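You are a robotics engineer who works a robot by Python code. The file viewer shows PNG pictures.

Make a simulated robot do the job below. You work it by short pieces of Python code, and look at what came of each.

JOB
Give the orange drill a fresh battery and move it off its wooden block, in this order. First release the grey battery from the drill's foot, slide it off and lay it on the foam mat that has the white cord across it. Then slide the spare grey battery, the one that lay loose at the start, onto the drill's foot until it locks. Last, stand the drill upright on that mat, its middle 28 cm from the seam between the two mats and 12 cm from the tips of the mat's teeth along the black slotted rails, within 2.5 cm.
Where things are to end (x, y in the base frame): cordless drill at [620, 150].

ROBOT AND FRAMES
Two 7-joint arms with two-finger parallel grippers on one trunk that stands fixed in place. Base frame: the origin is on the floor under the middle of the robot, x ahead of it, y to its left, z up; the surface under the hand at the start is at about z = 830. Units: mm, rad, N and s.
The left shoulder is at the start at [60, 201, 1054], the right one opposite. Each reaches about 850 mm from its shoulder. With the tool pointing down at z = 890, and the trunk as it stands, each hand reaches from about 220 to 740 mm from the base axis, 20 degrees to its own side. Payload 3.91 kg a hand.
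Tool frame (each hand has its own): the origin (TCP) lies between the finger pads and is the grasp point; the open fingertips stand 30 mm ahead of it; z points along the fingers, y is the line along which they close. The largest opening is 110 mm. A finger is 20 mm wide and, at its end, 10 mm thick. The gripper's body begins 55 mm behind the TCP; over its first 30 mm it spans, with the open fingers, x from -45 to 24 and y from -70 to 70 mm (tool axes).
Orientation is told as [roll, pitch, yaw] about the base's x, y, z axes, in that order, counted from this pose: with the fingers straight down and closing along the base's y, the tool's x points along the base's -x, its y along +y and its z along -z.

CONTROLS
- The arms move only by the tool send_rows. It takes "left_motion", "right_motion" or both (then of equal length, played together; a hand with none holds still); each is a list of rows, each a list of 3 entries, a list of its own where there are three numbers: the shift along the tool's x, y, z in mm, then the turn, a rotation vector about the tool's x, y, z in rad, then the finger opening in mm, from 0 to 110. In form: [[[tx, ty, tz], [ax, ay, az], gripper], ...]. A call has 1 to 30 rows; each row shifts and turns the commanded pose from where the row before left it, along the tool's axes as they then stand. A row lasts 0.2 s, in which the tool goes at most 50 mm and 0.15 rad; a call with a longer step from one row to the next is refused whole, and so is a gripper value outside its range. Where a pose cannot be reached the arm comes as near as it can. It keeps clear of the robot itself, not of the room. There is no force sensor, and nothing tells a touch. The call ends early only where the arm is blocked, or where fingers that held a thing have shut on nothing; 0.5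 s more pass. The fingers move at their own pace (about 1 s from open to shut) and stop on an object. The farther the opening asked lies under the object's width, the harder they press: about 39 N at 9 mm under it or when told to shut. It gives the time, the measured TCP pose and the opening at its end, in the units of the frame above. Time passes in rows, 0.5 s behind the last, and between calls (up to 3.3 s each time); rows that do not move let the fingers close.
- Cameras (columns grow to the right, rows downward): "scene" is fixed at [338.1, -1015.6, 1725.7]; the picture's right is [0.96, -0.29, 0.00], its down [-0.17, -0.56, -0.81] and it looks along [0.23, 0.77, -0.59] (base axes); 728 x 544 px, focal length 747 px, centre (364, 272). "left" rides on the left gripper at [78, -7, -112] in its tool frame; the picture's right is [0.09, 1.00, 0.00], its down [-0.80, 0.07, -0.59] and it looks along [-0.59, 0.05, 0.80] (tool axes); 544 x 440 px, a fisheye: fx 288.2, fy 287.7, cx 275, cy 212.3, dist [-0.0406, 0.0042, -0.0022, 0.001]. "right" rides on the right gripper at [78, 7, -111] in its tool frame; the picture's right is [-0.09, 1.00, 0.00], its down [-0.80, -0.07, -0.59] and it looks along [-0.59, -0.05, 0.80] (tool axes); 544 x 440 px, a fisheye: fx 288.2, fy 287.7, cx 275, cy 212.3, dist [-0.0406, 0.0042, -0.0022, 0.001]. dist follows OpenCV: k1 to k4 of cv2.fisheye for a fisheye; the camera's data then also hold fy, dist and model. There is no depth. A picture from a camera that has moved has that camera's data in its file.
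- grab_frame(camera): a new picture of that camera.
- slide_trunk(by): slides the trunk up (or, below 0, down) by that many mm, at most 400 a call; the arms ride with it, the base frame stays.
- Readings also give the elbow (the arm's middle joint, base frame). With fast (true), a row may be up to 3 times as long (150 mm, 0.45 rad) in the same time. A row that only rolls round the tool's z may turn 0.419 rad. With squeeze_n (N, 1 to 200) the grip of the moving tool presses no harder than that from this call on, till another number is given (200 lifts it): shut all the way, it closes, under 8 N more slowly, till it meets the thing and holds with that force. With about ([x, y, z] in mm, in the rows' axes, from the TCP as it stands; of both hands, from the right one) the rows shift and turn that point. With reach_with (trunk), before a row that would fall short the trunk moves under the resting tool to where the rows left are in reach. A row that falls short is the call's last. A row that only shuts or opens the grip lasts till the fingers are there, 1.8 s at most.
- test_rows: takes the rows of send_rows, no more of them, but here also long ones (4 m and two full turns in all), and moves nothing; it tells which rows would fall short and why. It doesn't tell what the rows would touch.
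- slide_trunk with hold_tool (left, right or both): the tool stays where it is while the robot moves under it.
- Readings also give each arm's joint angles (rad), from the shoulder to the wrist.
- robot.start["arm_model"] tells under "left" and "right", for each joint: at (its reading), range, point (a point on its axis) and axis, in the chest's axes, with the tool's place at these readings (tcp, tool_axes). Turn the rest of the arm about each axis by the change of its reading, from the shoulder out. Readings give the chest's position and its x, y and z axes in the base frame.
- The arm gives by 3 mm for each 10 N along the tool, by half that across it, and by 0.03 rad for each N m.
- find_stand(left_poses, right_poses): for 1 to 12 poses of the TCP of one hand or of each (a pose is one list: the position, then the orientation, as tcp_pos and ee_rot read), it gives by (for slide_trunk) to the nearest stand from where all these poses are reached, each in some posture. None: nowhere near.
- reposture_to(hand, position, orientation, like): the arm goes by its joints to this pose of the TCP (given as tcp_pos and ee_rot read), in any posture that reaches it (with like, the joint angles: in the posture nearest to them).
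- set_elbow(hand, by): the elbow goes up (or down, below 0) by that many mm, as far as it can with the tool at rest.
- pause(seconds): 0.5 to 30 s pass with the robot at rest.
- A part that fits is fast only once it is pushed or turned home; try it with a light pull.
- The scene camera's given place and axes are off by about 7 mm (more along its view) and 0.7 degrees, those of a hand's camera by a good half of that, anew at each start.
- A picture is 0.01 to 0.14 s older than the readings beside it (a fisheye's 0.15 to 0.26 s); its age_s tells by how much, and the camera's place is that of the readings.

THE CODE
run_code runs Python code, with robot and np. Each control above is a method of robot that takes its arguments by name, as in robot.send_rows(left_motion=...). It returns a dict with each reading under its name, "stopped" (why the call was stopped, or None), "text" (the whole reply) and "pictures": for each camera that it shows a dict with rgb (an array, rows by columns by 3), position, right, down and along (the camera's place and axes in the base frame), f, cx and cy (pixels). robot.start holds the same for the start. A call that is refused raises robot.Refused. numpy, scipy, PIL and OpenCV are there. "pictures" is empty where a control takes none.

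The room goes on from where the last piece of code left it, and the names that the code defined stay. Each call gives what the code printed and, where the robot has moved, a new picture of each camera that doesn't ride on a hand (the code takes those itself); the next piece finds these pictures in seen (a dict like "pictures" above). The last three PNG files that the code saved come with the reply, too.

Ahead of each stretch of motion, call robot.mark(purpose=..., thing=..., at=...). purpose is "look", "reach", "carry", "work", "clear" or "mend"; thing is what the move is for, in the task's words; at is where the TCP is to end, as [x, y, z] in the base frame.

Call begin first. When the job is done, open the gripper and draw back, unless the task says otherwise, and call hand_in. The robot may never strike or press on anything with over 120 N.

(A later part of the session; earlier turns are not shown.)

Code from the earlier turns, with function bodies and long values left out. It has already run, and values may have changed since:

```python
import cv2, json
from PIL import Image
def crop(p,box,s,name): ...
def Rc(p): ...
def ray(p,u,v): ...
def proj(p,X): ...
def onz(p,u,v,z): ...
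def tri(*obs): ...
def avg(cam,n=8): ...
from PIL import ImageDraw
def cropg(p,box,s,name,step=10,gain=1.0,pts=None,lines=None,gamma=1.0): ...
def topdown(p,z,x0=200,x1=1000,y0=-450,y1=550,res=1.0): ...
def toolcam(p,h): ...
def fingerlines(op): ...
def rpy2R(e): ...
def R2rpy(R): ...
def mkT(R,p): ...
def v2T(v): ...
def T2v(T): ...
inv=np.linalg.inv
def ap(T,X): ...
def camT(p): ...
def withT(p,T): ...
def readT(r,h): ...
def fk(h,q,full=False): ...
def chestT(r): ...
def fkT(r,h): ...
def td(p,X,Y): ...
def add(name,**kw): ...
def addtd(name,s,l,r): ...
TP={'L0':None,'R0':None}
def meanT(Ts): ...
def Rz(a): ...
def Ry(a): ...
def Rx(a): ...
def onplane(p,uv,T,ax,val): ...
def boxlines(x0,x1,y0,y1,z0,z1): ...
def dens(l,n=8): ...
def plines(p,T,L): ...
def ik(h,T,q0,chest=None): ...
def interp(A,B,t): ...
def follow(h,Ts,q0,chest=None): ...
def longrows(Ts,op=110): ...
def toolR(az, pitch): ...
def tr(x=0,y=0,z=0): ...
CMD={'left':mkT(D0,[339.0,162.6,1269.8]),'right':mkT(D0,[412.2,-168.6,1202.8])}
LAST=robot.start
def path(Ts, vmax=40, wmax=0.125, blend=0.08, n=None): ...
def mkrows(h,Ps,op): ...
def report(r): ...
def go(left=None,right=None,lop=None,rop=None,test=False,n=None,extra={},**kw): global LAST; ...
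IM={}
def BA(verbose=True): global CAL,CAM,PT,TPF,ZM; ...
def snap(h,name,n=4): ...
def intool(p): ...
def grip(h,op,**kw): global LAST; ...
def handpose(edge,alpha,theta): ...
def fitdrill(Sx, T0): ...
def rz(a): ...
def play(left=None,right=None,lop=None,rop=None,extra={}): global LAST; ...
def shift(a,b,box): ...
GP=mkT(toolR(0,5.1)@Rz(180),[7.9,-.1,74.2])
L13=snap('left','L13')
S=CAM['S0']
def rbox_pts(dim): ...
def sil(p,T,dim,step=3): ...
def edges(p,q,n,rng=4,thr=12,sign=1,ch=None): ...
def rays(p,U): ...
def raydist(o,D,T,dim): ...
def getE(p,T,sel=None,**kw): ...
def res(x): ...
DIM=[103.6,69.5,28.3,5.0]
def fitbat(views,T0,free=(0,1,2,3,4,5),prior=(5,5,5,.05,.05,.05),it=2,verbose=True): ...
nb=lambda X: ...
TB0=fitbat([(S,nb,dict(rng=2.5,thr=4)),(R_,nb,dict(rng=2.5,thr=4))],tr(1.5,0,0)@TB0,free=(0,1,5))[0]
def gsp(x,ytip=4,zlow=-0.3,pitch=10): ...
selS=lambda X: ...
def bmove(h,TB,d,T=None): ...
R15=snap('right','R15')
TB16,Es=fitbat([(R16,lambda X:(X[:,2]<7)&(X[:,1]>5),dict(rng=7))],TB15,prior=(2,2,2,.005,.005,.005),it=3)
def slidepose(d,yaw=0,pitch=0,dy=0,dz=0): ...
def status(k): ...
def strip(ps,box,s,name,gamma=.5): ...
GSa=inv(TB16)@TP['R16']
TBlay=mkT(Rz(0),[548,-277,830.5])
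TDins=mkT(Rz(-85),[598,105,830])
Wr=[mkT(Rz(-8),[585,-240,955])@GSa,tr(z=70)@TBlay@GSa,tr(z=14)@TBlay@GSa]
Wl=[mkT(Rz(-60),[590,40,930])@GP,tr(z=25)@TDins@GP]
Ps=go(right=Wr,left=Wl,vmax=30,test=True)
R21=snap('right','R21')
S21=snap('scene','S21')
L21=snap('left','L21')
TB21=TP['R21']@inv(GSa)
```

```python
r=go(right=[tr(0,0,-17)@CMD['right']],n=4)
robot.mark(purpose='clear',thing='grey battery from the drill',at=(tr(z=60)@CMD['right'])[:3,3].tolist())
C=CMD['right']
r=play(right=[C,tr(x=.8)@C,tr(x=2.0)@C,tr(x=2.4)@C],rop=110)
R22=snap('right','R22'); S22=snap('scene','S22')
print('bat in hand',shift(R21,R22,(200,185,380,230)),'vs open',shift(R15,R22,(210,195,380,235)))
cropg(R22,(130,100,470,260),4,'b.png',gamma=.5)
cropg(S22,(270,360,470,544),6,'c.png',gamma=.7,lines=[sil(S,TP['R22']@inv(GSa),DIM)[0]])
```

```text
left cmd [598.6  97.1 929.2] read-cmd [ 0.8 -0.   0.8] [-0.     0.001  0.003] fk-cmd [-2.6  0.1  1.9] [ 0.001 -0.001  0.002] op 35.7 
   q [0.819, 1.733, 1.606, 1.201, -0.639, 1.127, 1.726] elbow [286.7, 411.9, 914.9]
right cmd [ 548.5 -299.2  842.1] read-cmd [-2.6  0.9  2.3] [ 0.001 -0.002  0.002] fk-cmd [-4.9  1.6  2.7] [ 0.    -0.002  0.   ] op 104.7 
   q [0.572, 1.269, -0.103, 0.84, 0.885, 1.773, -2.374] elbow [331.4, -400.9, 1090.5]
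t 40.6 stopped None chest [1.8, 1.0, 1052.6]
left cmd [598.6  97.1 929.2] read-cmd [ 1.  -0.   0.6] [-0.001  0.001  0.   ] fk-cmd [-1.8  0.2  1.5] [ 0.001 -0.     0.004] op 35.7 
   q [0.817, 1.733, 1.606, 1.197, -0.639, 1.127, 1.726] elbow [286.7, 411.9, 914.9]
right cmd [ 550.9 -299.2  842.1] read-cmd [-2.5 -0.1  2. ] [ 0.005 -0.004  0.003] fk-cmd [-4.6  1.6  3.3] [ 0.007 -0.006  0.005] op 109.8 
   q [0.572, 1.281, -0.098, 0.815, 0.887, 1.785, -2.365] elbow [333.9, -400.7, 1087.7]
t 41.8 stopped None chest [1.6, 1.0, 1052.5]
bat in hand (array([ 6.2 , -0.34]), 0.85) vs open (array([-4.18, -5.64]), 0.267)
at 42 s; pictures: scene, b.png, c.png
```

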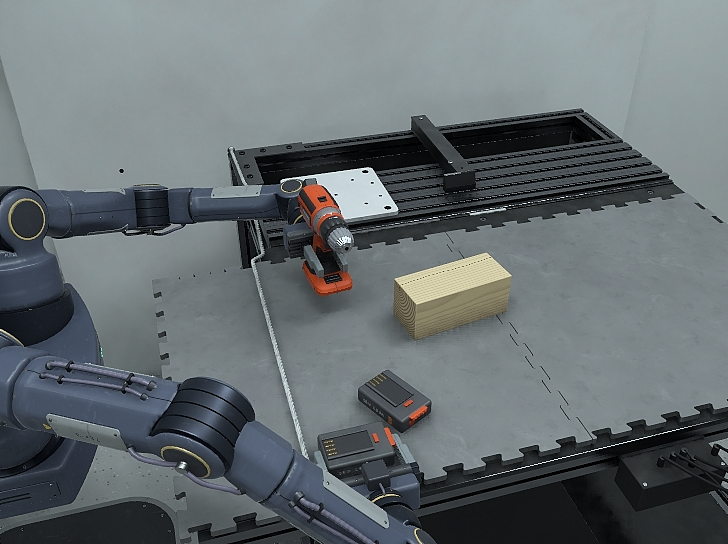

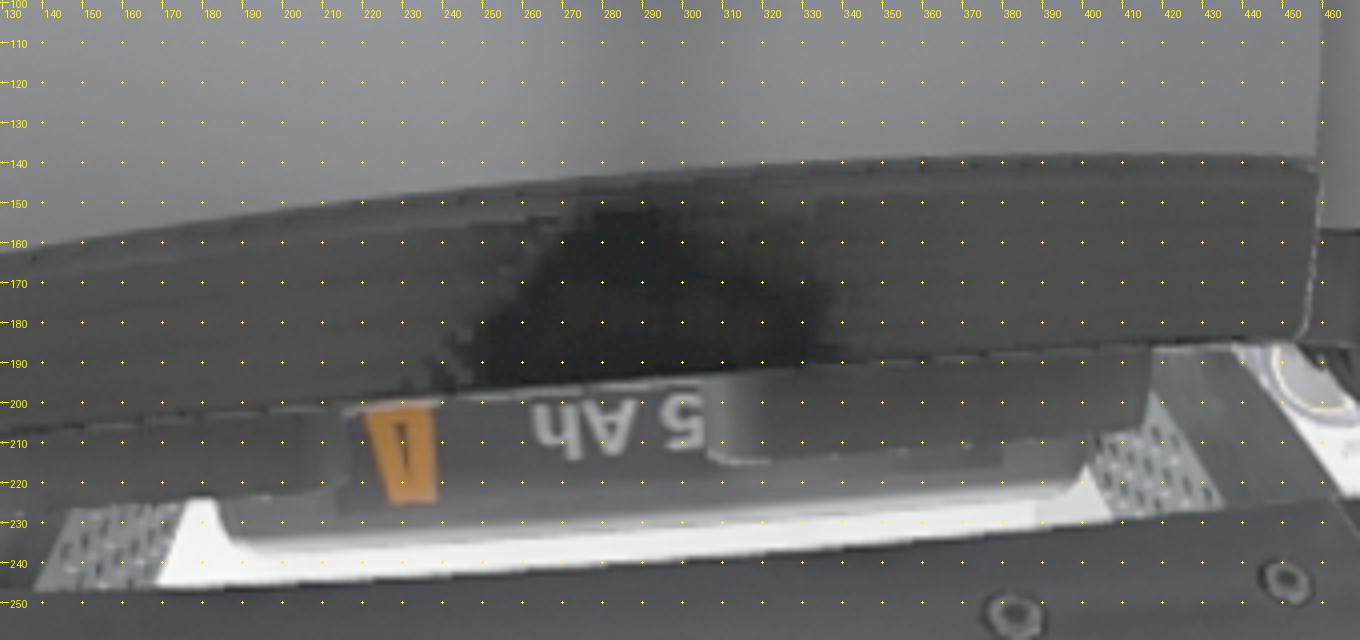

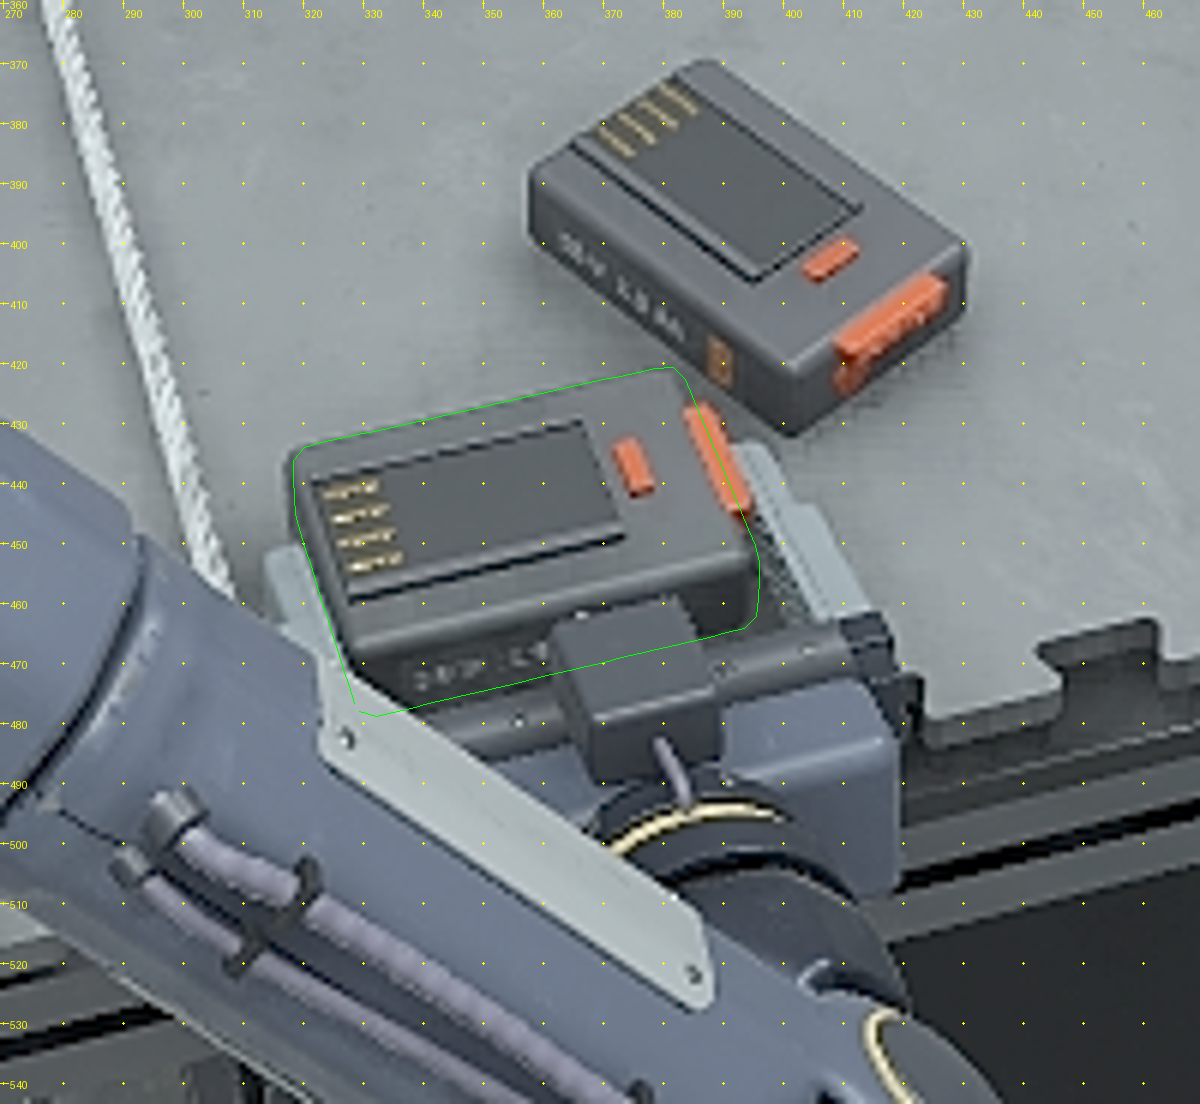

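```python
def gw(theta,xlow,zlow):
    R=toolR(180,theta); return mkT(R,np.array([xlow,0,zlow])-R@[10,0,30])
G1=gw(58,1,3); print(G1[:3,3])
C=CMD['right']
Ps=[tr(-1.3,0,0.5)@C,tr(-1.5,0,6)@C,tr(-1.5,0,18)@C,tr(-1.5,0,36)@C]
BIAS=tr(1.5,0,0)
P2=path([Ps[-1],mkT(toolR(100,32),[580,-280,912]),BIAS@tr(z=42)@TB0@tr(x=12)@G1],blend=.15)
for T in P2: print(ap(T,[[86,7,-109],[101,7,-127],[10,0,30]]).round().tolist())
robot.mark(purpose='clear',thing='grey battery from the drill',at=Ps[-1][:3,3].tolist())
r=play(right=Ps)
S23=snap('scene','S23'); print('old battery',shift(S22,S23,(330,424,380,436)))
cropg(S23,(270,360,470,544),6,'c.png',gamma=.7)
```

```text
[ 8.417 -0.    33.741]
[[546.0, -422.0, 818.0], [546.0, -443.0, 807.0], [551.0, -271.0, 865.0]]
[[558.0, -423.0, 836.0], [559.0, -444.0, 827.0], [557.0, -268.0, 870.0]]
[[573.0, -422.0, 860.0], [576.0, -444.0, 853.0], [565.0, -265.0, 877.0]]
[[590.0, -418.0, 883.0], [593.0, -441.0, 878.0], [573.0, -260.0, 882.0]]
[[609.0, -409.0, 901.0], [614.0, -431.0, 899.0], [584.0, -253.0, 884.0]]
[[631.0, -394.0, 915.0], [638.0, -416.0, 916.0], [597.0, -242.0, 883.0]]
[[654.0, -376.0, 928.0], [661.0, -398.0, 931.0], [612.0, -230.0, 880.0]]
[[675.0, -356.0, 941.0], [684.0, -377.0, 946.0], [626.0, -219.0, 877.0]]
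[[691.0, -339.0, 950.0], [700.0, -360.0, 956.0], [637.0, -210.0, 876.0]]
[[696.0, -334.0, 953.0], [706.0, -354.0, 960.0], [641.0, -207.0, 875.0]]
left cmd [598.6  97.1 929.2] read-cmd [ 1.  -0.2  0.6] [0.001 0.002 0.   ] fk-cmd [-2.4  0.1  1.7] [ 0.001 -0.001  0.002] op 35.7 
   q [0.819, 1.733, 1.606, 1.201, -0.639, 1.127, 1.726] elbow [286.7, 411.9, 914.9]
right cmd [ 549.4 -299.2  878.1] read-cmd [-1.4 -1.2 -1.3] [ 0.002 -0.     0.001] fk-cmd [-3.6 -0.  -1.1] [ 0.001 -0.002  0.   ] op 109.9 
   q [0.545, 1.197, -0.127, 0.885, 0.913, 1.792, -2.351] elbow [329.8, -396.8, 1114.7]
t 43.7 stopped None chest [2.1, 0.9, 1052.6]
old battery (array([ 0.13, -0.04]), 0.992)
at 44 s; pictures: scene, c.png
```

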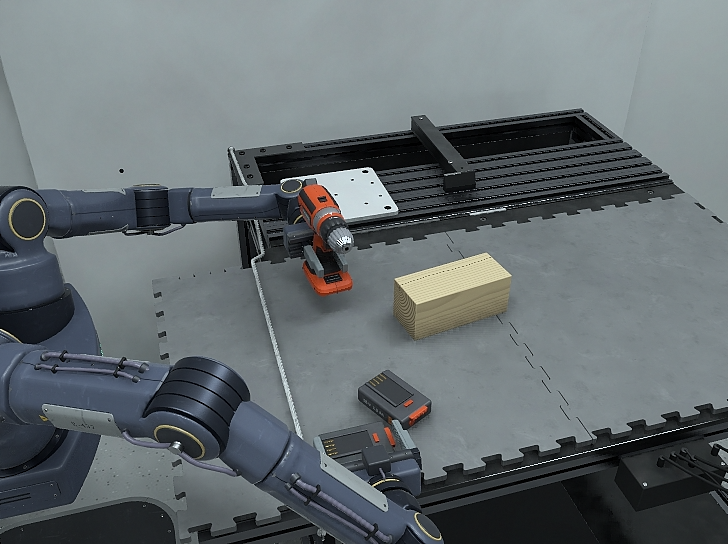

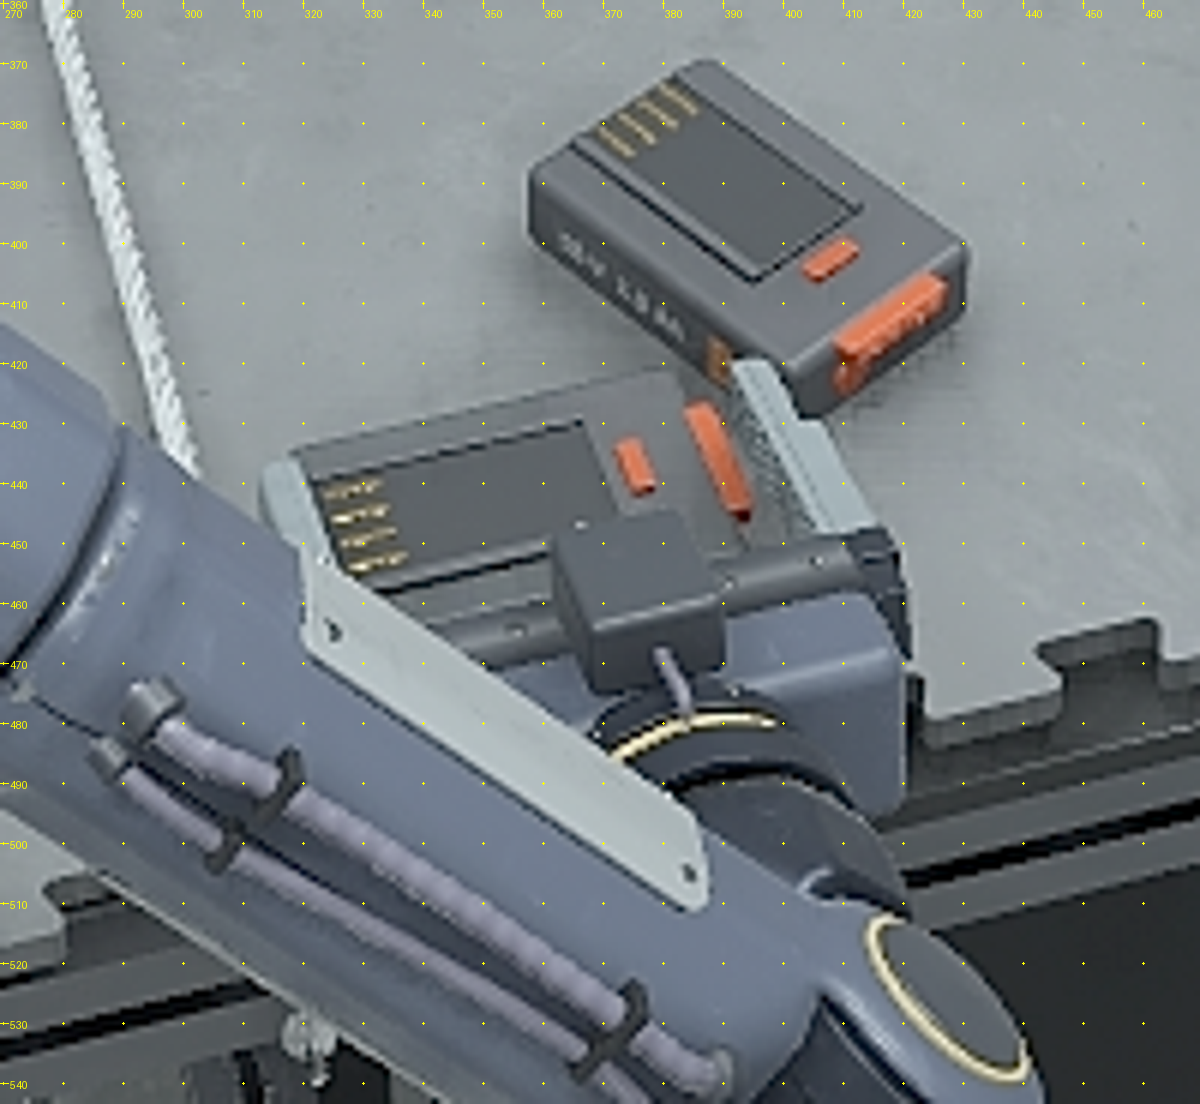

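```python
robot.mark(purpose='reach',thing='spare grey battery',at=(TB0@G1)[:3,3].tolist())
P2=path([CMD['right'],mkT(toolR(100,32),[580,-280,912]),BIAS@tr(z=36)@TB0@tr(x=2)@G1],blend=.15)
r=play(right=P2,rop=np.linspace(108,84,len(P2)))
R24=snap('right','R24'); S24=snap('scene','S24')
TB24,Es=fitbat([(R24,lambda X:~((X[:,0]<-40)&(X[:,2]>20)&(np.abs(X[:,1])<24)),dict(rng=6,thr=5))],TB0,prior=(3,3,1.5,.004,.004,.02),it=3)
print(T2v(inv(G1)@inv(TB24)@TP['R24']),(inv(TB24)@TP['R24'])[:3,3]-G1[:3,3])
cropg(R24,(0,0,544,440),2.4,'b.png',step=50,gamma=.7,pts=Es[0],lines=[sil(R24,TB24,DIM)[0]])
```

```text
left cmd [598.6  97.1 929.2] read-cmd [-1.1 -0.2  1.9] [-0.002  0.001  0.005] fk-cmd [-2.7 -0.3  1.1] [ 0.001 -0.001  0.001] op 35.7 
   q [0.819, 1.733, 1.604, 1.203, -0.639, 1.126, 1.726] elbow [288.2, 411.3, 920.4]
right cmd [ 639.5 -204.8  899.7] read-cmd [-1.5  0.4 -0.7] [-0.002  0.002  0.002] fk-cmd [-2.9  1.2  0.1] [-0.003 -0.002  0.002] op 84.0 
   q [0.061, 1.271, -0.349, 0.469, 0.435, 1.693, -2.211] elbow [382.6, -253.2, 1141.6]
t 46.2 stopped None chest [2.4, 1.4, 1052.6]
fit [-1.275  0.442 -1.455 -0.001  0.01  -0.   ] rms px 0.22703548438386198 [126]
[-17.488  -0.171 -33.24   -0.003   0.011  -0.001] [ 2.784  0.171 37.456]
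at 46 s; pictures: scene, b.png
```

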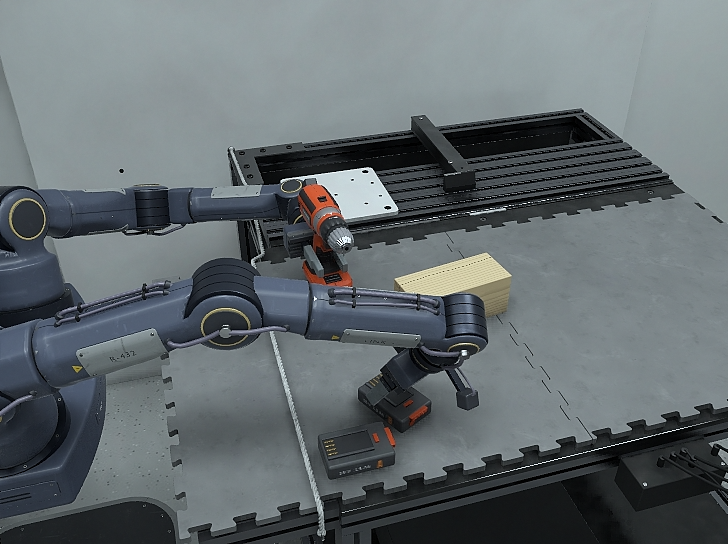

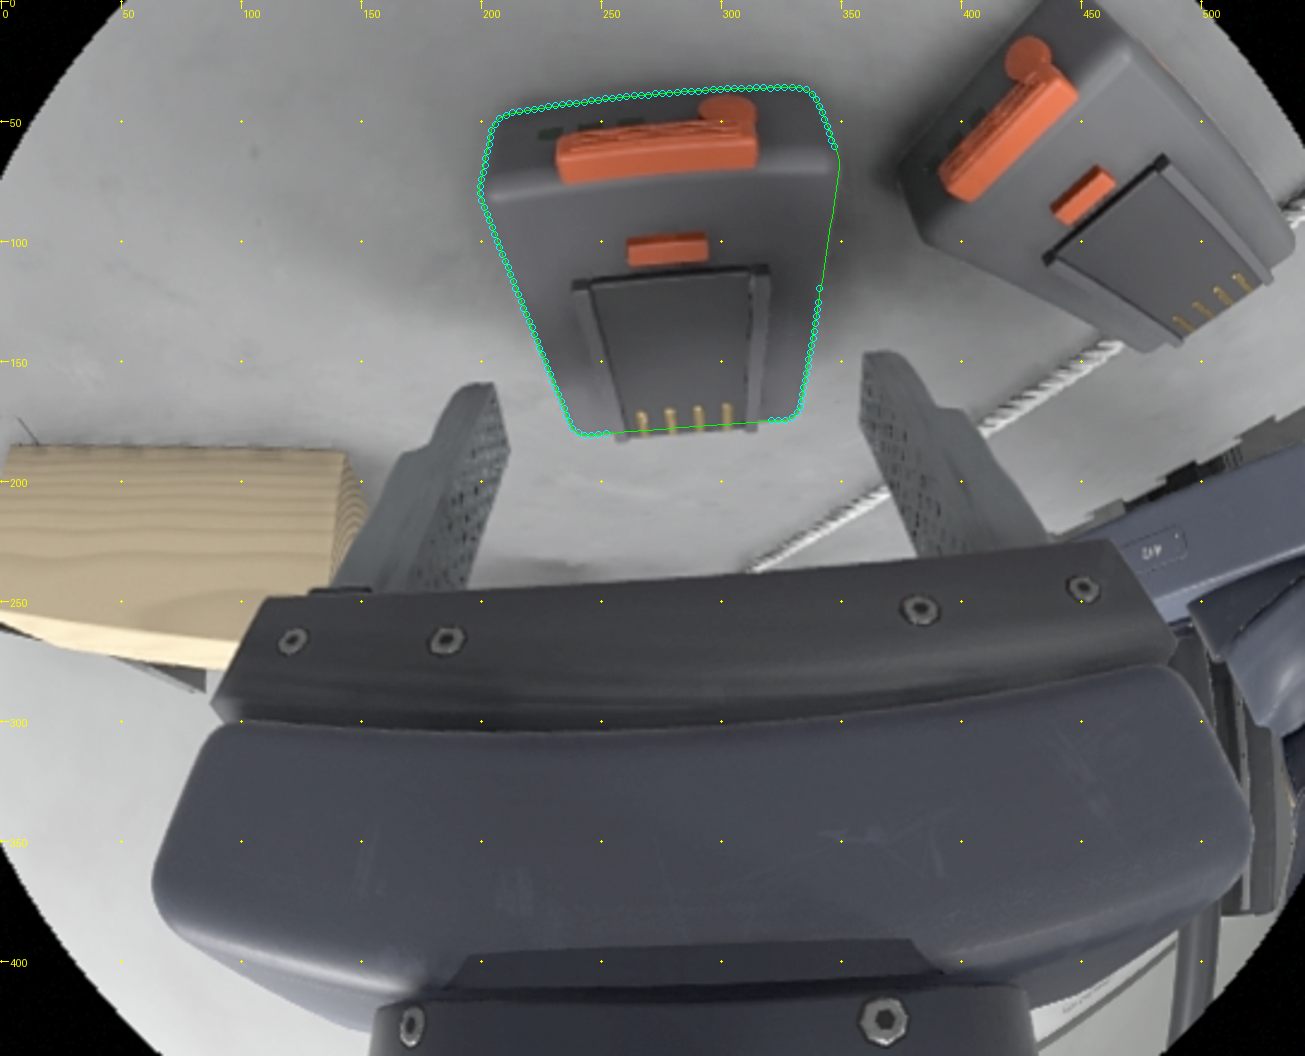

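```python
r=go(right=[tr(z=-1.5)@BIAS@TB0@G1],n=4,rop=[82,80,80,80])
r=grip('right',0)
R25=snap('right','R25'); S25=snap('scene','S25')
selW=lambda X:~((X[:,0]<-40)&(X[:,2]>20)&(np.abs(X[:,1])<24))&~((X[:,0]<25)&(np.abs(X[:,1])>28))
TB25,Es=fitbat([(R25,selW,dict(rng=6,thr=5))],TB0,prior=(3,3,1.5,.004,.004,.02),it=3)
print(T2v(inv(G1)@inv(TB25)@TP['R25']),(inv(TB25)@TP['R25'])[:3,3]-G1[:3,3])
cropg(R25,(170,70,400,250),5.5,'b.png',gamma=.7,pts=Es[0],lines=[sil(R25,TB25,DIM)[0]])
```

```text
left cmd [598.6  97.1 929.2] read-cmd [-0.2 -0.8  2.1] [-0.     0.002  0.002] fk-cmd [-1.9  0.9  2.3] [ 0.    -0.001  0.003] op 35.7 
   q [0.819, 1.731, 1.606, 1.201, -0.637, 1.127, 1.726] elbow [288.2, 411.3, 920.4]
right cmd [ 638.7 -203.   862.2] read-cmd [-1.2 -0.7  0.1] [-0.002  0.004  0.004] fk-cmd [-4.3  0.1  0. ] [-0.001  0.003  0.003] op 79.8 
   q [0.08, 1.318, -0.34, 0.489, 0.429, 1.634, -2.239] elbow [386.3, -255.7, 1124.1]
t 47.2 stopped None chest [2.5, 1.4, 1052.6]
left cmd [598.6  97.1 929.2] read-cmd [-0.3 -0.8  2.1] [-0.     0.002  0.002] fk-cmd [-1.9  1.4  2.1] [ 0.    -0.001  0.004] op 35.7 
   q [0.82, 1.731, 1.606, 1.201, -0.637, 1.127, 1.726] elbow [288.2, 411.3, 920.4]
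right cmd [ 638.7 -203.   862.2] read-cmd [-0.7 -0.5  0.5] [-0.002  0.004  0.003] fk-cmd [-3.1  0.2  1.2] [-0.003  0.001  0.004] op 69.7 
   q [0.08, 1.321, -0.34, 0.478, 0.428, 1.639, -2.236] elbow [388.4, -256.3, 1121.3]
t 48.7 stopped None chest [2.4, 1.4, 1052.5]
fit [-0.525  0.867 -1.37   0.002  0.007  0.001] rms px 0.5720468940505379 [88]
[ 1.378  0.085 -0.901 -0.006  0.008  0.002] [ 1.646 -0.085  0.034]
at 49 s; pictures: scene, b.png
```

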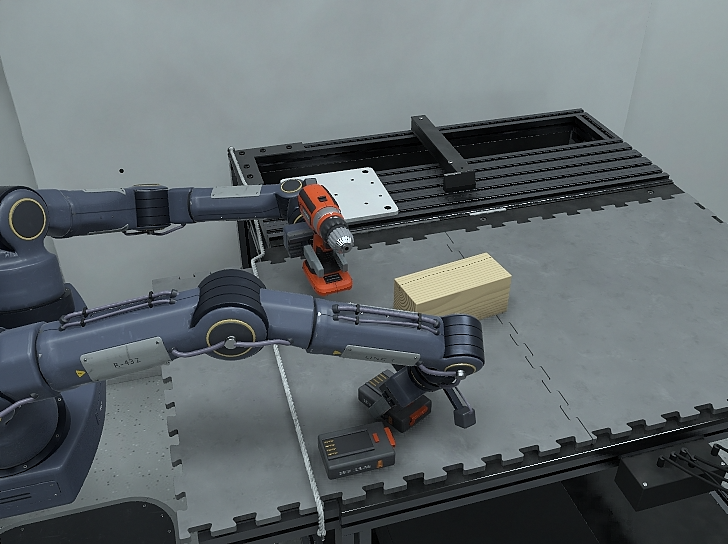

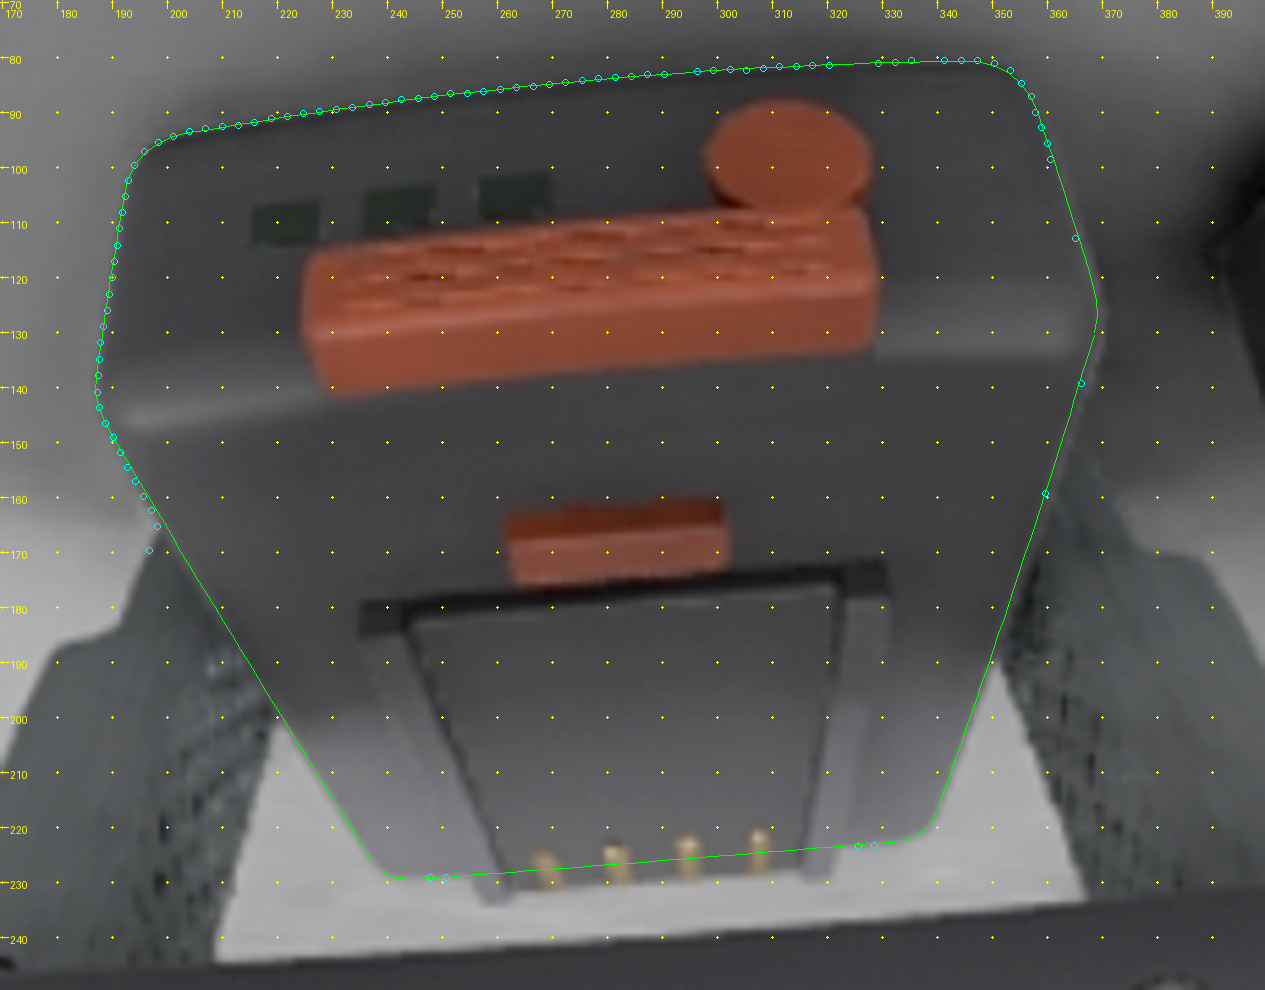

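```python
DIM=[104,70,28.2,5.0]
G1a=gw(58,2.5,3)
TBs=TDins@tr(x=116)
robot.mark(purpose='carry',thing='spare grey battery',at=(TBs@G1a)[:3,3].tolist())
Tend=tr(z=-1.7)@BIAS@TBs@G1a
r=go(right=[tr(-3,12,16)@CMD['right'],tr(1,-14,16)@Tend,Tend],left=[tr(z=4)@TDins@GP],vmax=25,blend=.07)
R26=snap('right','R26'); S26=snap('scene','S26')
print('bat in hand',shift(R25,R26,(215,85,340,185)))
cropg(R26,(0,0,544,440),2.2,'b.png',step=50,gamma=.7)
```

```text
left cmd [598.6  97.1 908.2] read-cmd [-0.2  1.6  0.6] [0.001 0.002 0.003] fk-cmd [-2.4  1.9  2.9] [-0.001  0.001  0.002] op 35.7 
   q [0.827, 1.763, 1.587, 1.176, -0.639, 1.138, 1.681] elbow [283.4, 407.9, 910.0]
right cmd [610.5 -20.4 862. ] read-cmd [-2.5  0.8  0.9] [0.    0.005 0.001] fk-cmd [-3.7  0.8  3.3] [-0.001  0.004  0.003] op 69.7 
   q [-0.284, 1.161, -0.358, 1.061, 0.627, 1.063, -1.864] elbow [357.2, -167.7, 1211.1]
t 51.4 stopped None chest [2.7, 1.5, 1054.9]
bat in hand (array([-0.23, -0.2 ]), 0.894)
at 51 s; pictures: scene, b.png
```

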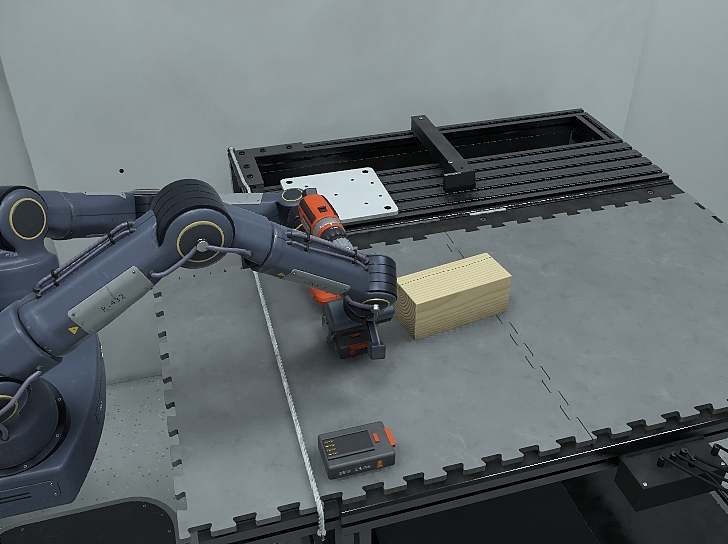

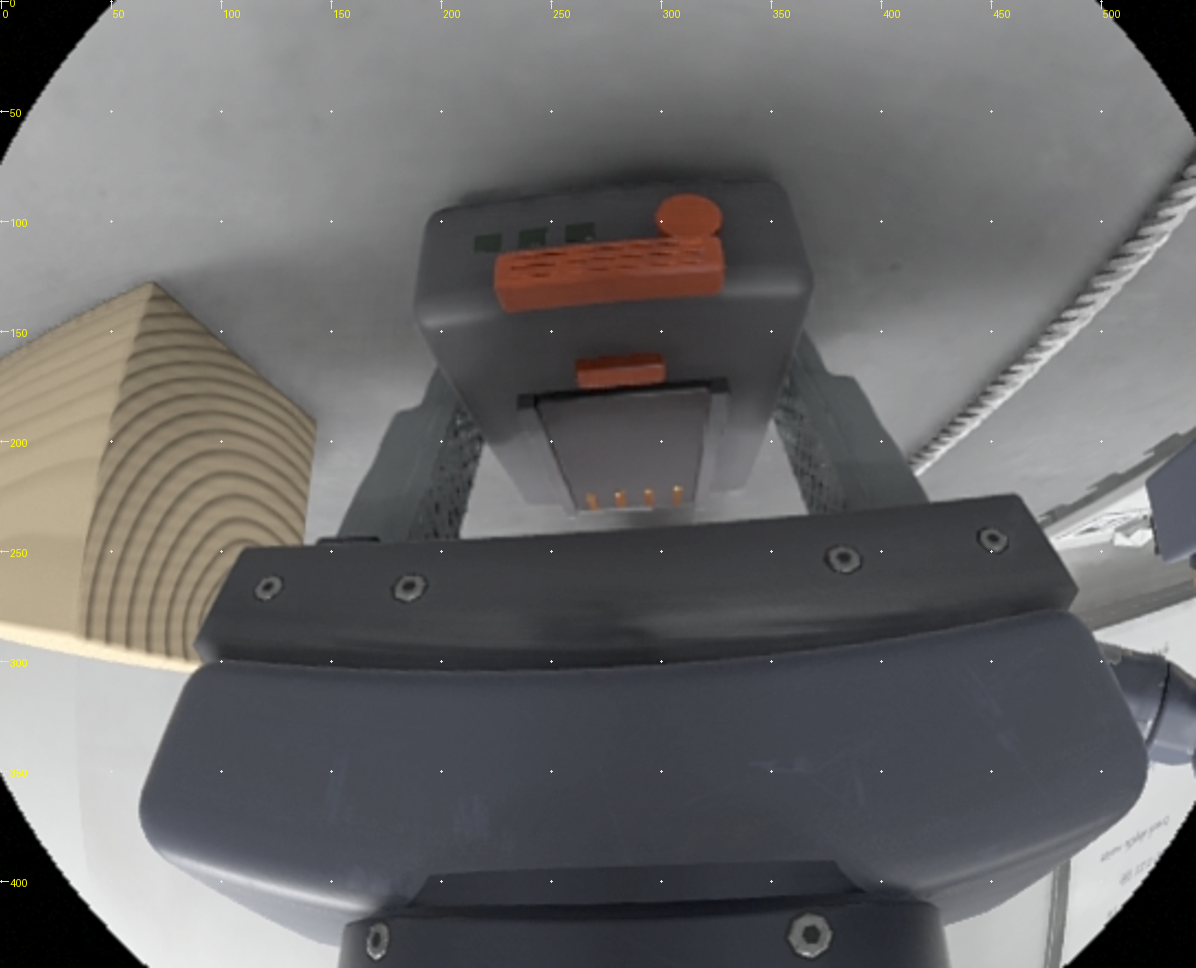

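```python
G2=gw(35,51.5,2.2)
robot.mark(purpose='reach',thing='spare grey battery',at=(TBs@G2)[:3,3].tolist())
r=grip('right',80)
r=go(right=[tr(z=-0.5)@BIAS@TBs@gw(46.5,27,4.5),tr(z=-0.7)@BIAS@TBs@G2],blend=.2)
R27=snap('right','R27'); S27=snap('scene','S27'); L27=snap('left','L27')
selF=lambda X:(X[:,0]>40)&~((X[:,2]>24)&(np.abs(X[:,1])<24))
TB27,Es=fitbat([(R27,selF,dict(rng=6,thr=4))],TBs,prior=(3,3,1.5,.004,.004,.01),it=3)
print(T2v(inv(G2)@inv(TB27)@TP['R27']),(inv(TB27)@TP['R27'])[:3,3]-G2[:3,3])
cropg(R27,(0,0,544,440),2.2,'a.png',step=50,gamma=.7)
cropg(R27,(190,130,380,250),7,'b.png',gamma=.6,pts=Es[0],lines=[sil(R27,TB27,DIM)[0]])
```

```text
left cmd [598.6  97.1 908.2] read-cmd [-0.3  1.6  0.7] [0.001 0.001 0.005] fk-cmd [-2.5  1.9  3.1] [-0.001  0.001  0.002] op 35.7 
   q [0.827, 1.763, 1.587, 1.176, -0.639, 1.138, 1.681] elbow [283.4, 407.9, 910.0]
right cmd [610.5 -20.4 862. ] read-cmd [-1.3 -1.   2.1] [-0.002  0.005  0.002] fk-cmd [-3.5 -0.8  4.3] [-0.002  0.004  0.001] op 79.6 
   q [-0.283, 1.159, -0.36, 1.061, 0.627, 1.065, -1.864] elbow [356.5, -166.6, 1210.2]
t 52.2 stopped None chest [2.5, 1.5, 1055.0]
left cmd [598.6  97.1 908.2] read-cmd [-0.3  1.3  0.7] [-0.     0.002  0.003] fk-cmd [-2.6  1.7  3. ] [-0.001  0.001  0.002] op 35.7 
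   q [0.827, 1.763, 1.587, 1.176, -0.639, 1.138, 1.681] elbow [283.4, 407.9, 910.0]
right cmd [615.7 -80.6 856.9] read-cmd [-2.  -0.2  0.9] [-0.001 -0.002  0.003] fk-cmd [-3.5  0.9  2.7] [-0.001 -0.004  0.003] op 79.6 
   q [0.054, 1.203, -0.152, 0.984, 0.78, 1.253, -2.138] elbow [377.2, -257.8, 1161.9]
t 54.4 stopped None chest [2.5, 1.2, 1054.9]
fit [-0.64   0.36  -0.134 -0.001  0.     0.   ] rms px 0.27254905317573536 [77]
[ 0.353 -0.203 -1.201 -0.     0.001 -0.003] [1.186 0.203 0.399]
at 54 s; pictures: scene, a.png, b.png
```

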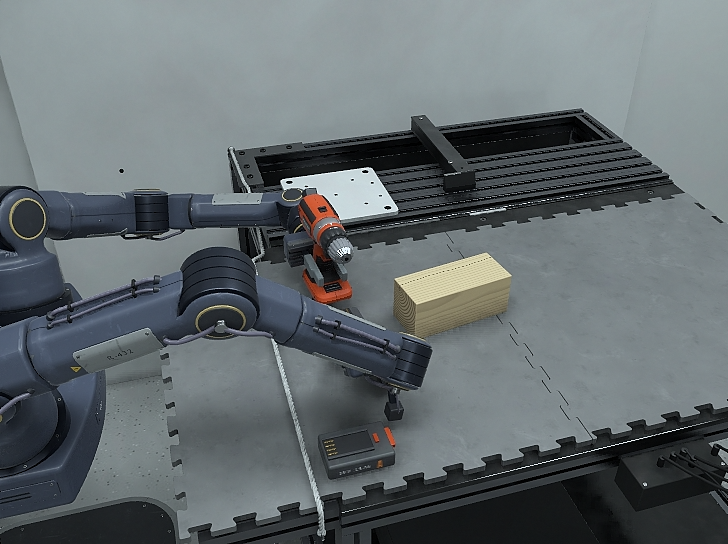

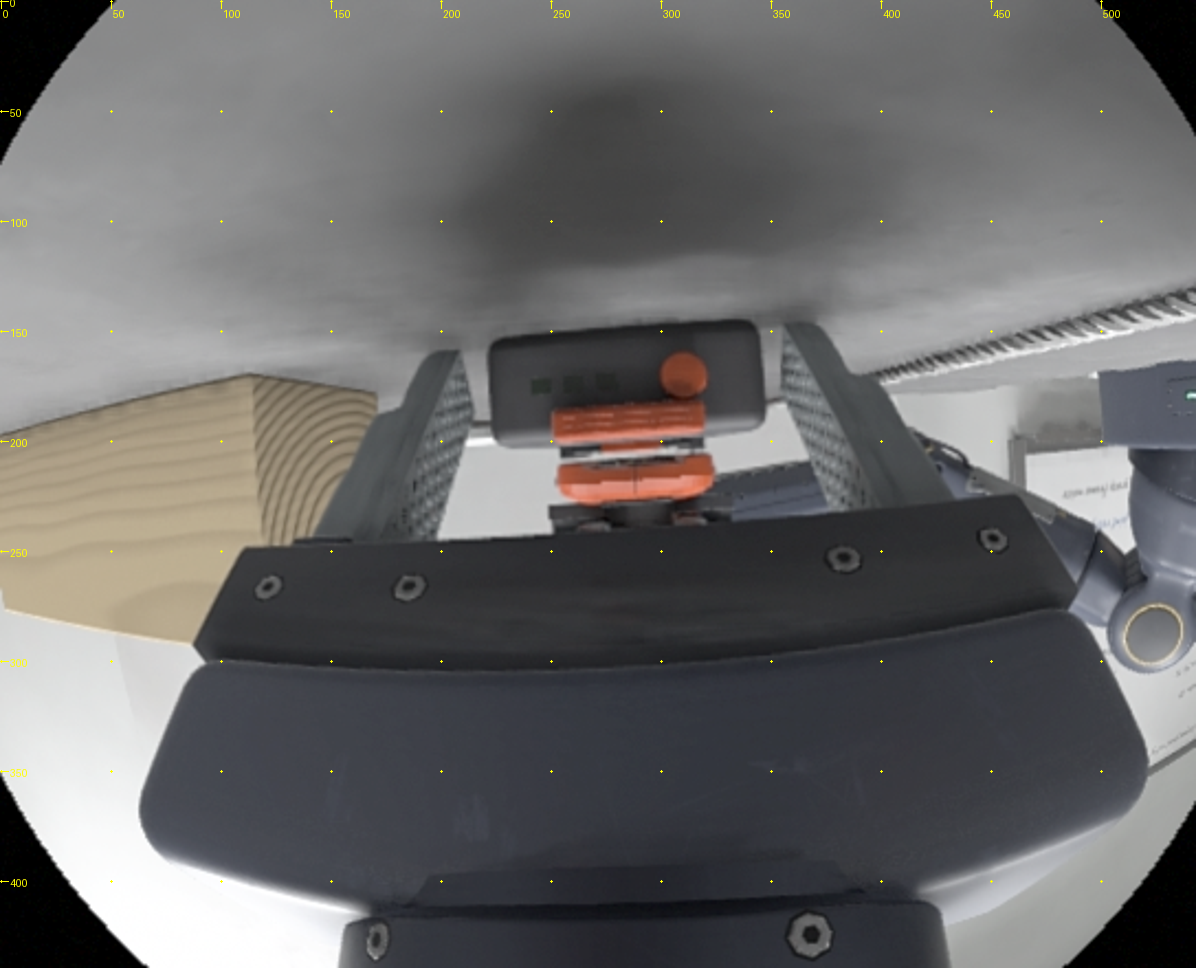

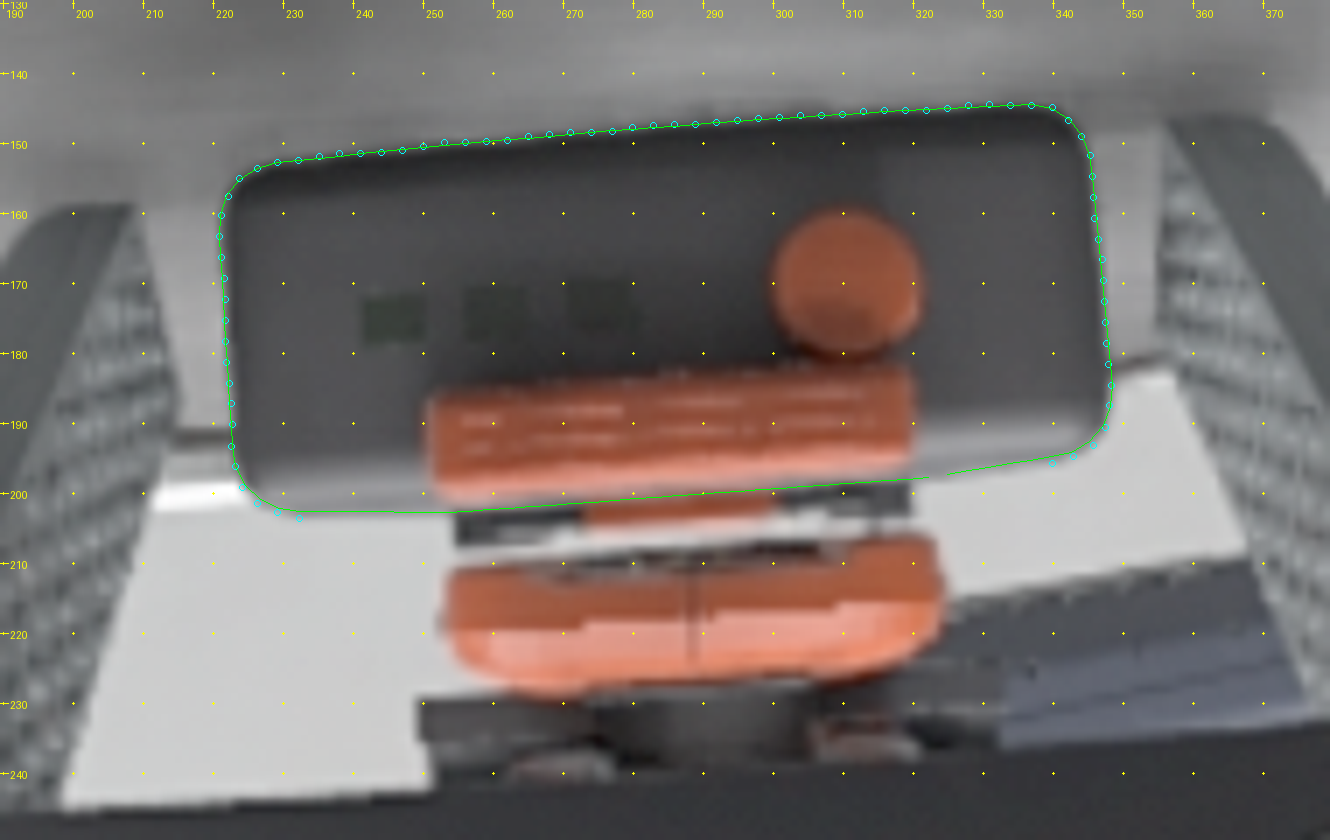

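```python
r=play(right=[bmove('right',TBs,(-2.6,0,-.3))],rop=74)
r=grip('right',0)
R28=snap('right','R28',8); S28=snap('scene','S28'); L28=snap('left','L28')
TB28,Es=fitbat([(R28,lambda X:selF(X)&((X[:,2]<3)|(X[:,2]>24)),dict(rng=5,thr=4))],TB27,prior=(2,2,1.5,.003,.003,.005),it=2)
G2a=inv(TB28)@TP['R28']; print(G2a[:3,3]-G2[:3,3])
TDl=meanT([IM[k]['tool']['left'] for k in('L27','L28','R26')])@inv(GP)
print('drill by left hand in battery frame',T2v(inv(TB28)@TDl))
print('inhand',shift(L13,L28,(185,50,365,150)))
def rect(p,T,x,name,y0=-45,y1=45,z0=20,z1=75,s=15,gamma=.7):
    ys=np.arange(y0,y1,1/s); zs=np.arange(z1,z0,-1/s); Y,Z=np.meshgrid(ys,zs)
    uv=proj(p,ap(T,np.c_[np.full(Y.size,x),Y.ravel(),Z.ravel()])).astype(np.float32)
    a=cv2.remap(p['rgb'],uv[:,0].reshape(Y.shape),uv[:,1].reshape(Y.shape),cv2.INTER_CUBIC)
    im=Image.fromarray((255*(a/255)**gamma).astype(np.uint8)); d=ImageDraw.Draw(im)
    for y in range(y0,y1,5):
        d.text(((y-y0)*s+2,2),str(y),fill='yellow')
        for z in range(z0,z1,5): d.ellipse([(y-y0)*s-1.5,(z1-z)*s-1.5,(y-y0)*s+1.5,(z1-z)*s+1.5],fill='cyan')
    for z in range(z0,z1,5): d.text((4,(z1-z)*s-5),str(z),fill='blue')
    im.save(name)
print('cam',ap(inv(TB28),R28['position']))
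rect(R28,TB28,-62,'a.png')
cropg(R28,(190,130,380,250),7,'b.png',gamma=.6,pts=Es[0],lines=[sil(R28,TB28,DIM)[0]])
cropg(IM['R20'],(380,165,544,260),8,'c.png',gamma=.6)
```

```text
left cmd [598.6  97.1 908.2] read-cmd [-0.3  1.3  0.8] [-0.     0.002  0.003] fk-cmd [-2.6  1.6  3. ] [-0.001  0.001  0.002] op 35.7 
   q [0.827, 1.763, 1.587, 1.176, -0.639, 1.138, 1.681] elbow [283.4, 407.9, 910.0]
right cmd [615.5 -78.  856.6] read-cmd [-2.1 -0.2  0.1] [-0.001 -0.001  0.005] fk-cmd [-3.9 -0.2  2.8] [-0.002 -0.004  0.001] op 73.8 
   q [0.051, 1.201, -0.152, 0.991, 0.782, 1.246, -2.138] elbow [375.4, -256.6, 1161.2]
t 55.2 stopped None chest [2.5, 1.1, 1054.9]
left cmd [598.6  97.1 908.2] read-cmd [-0.3  1.3  0.8] [-0.     0.002  0.003] fk-cmd [-2.5  1.7  3. ] [-0.001  0.001  0.002] op 35.7 
   q [0.827, 1.763, 1.587, 1.176, -0.639, 1.138, 1.681] elbow [283.4, 407.9, 910.0]
right cmd [615.5 -78.  856.6] read-cmd [-2.1 -0.6  0.2] [-0.002  0.     0.004] fk-cmd [-4.  -0.3  2.9] [-0.003 -0.002  0.002] op 69.6 
   q [0.051, 1.201, -0.152, 0.99, 0.78, 1.248, -2.136] elbow [375.4, -256.6, 1161.2]
t 56.4 stopped None chest [2.6, 1.2, 1054.9]
fit [ 1.281 -0.438  0.144 -0.001  0.    -0.   ] rms px 0.22972602211441637 [54]
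[-2.486 -0.203 -0.153]
drill by left hand in battery frame [-118.208   -0.553    4.74    -0.       0.001    0.002]
inhand (array([0.42, 0.34]), 0.983)
cam [201.013  -3.076  30.67 ]
at 56 s; pictures: scene, a.png, b.png, c.png
```

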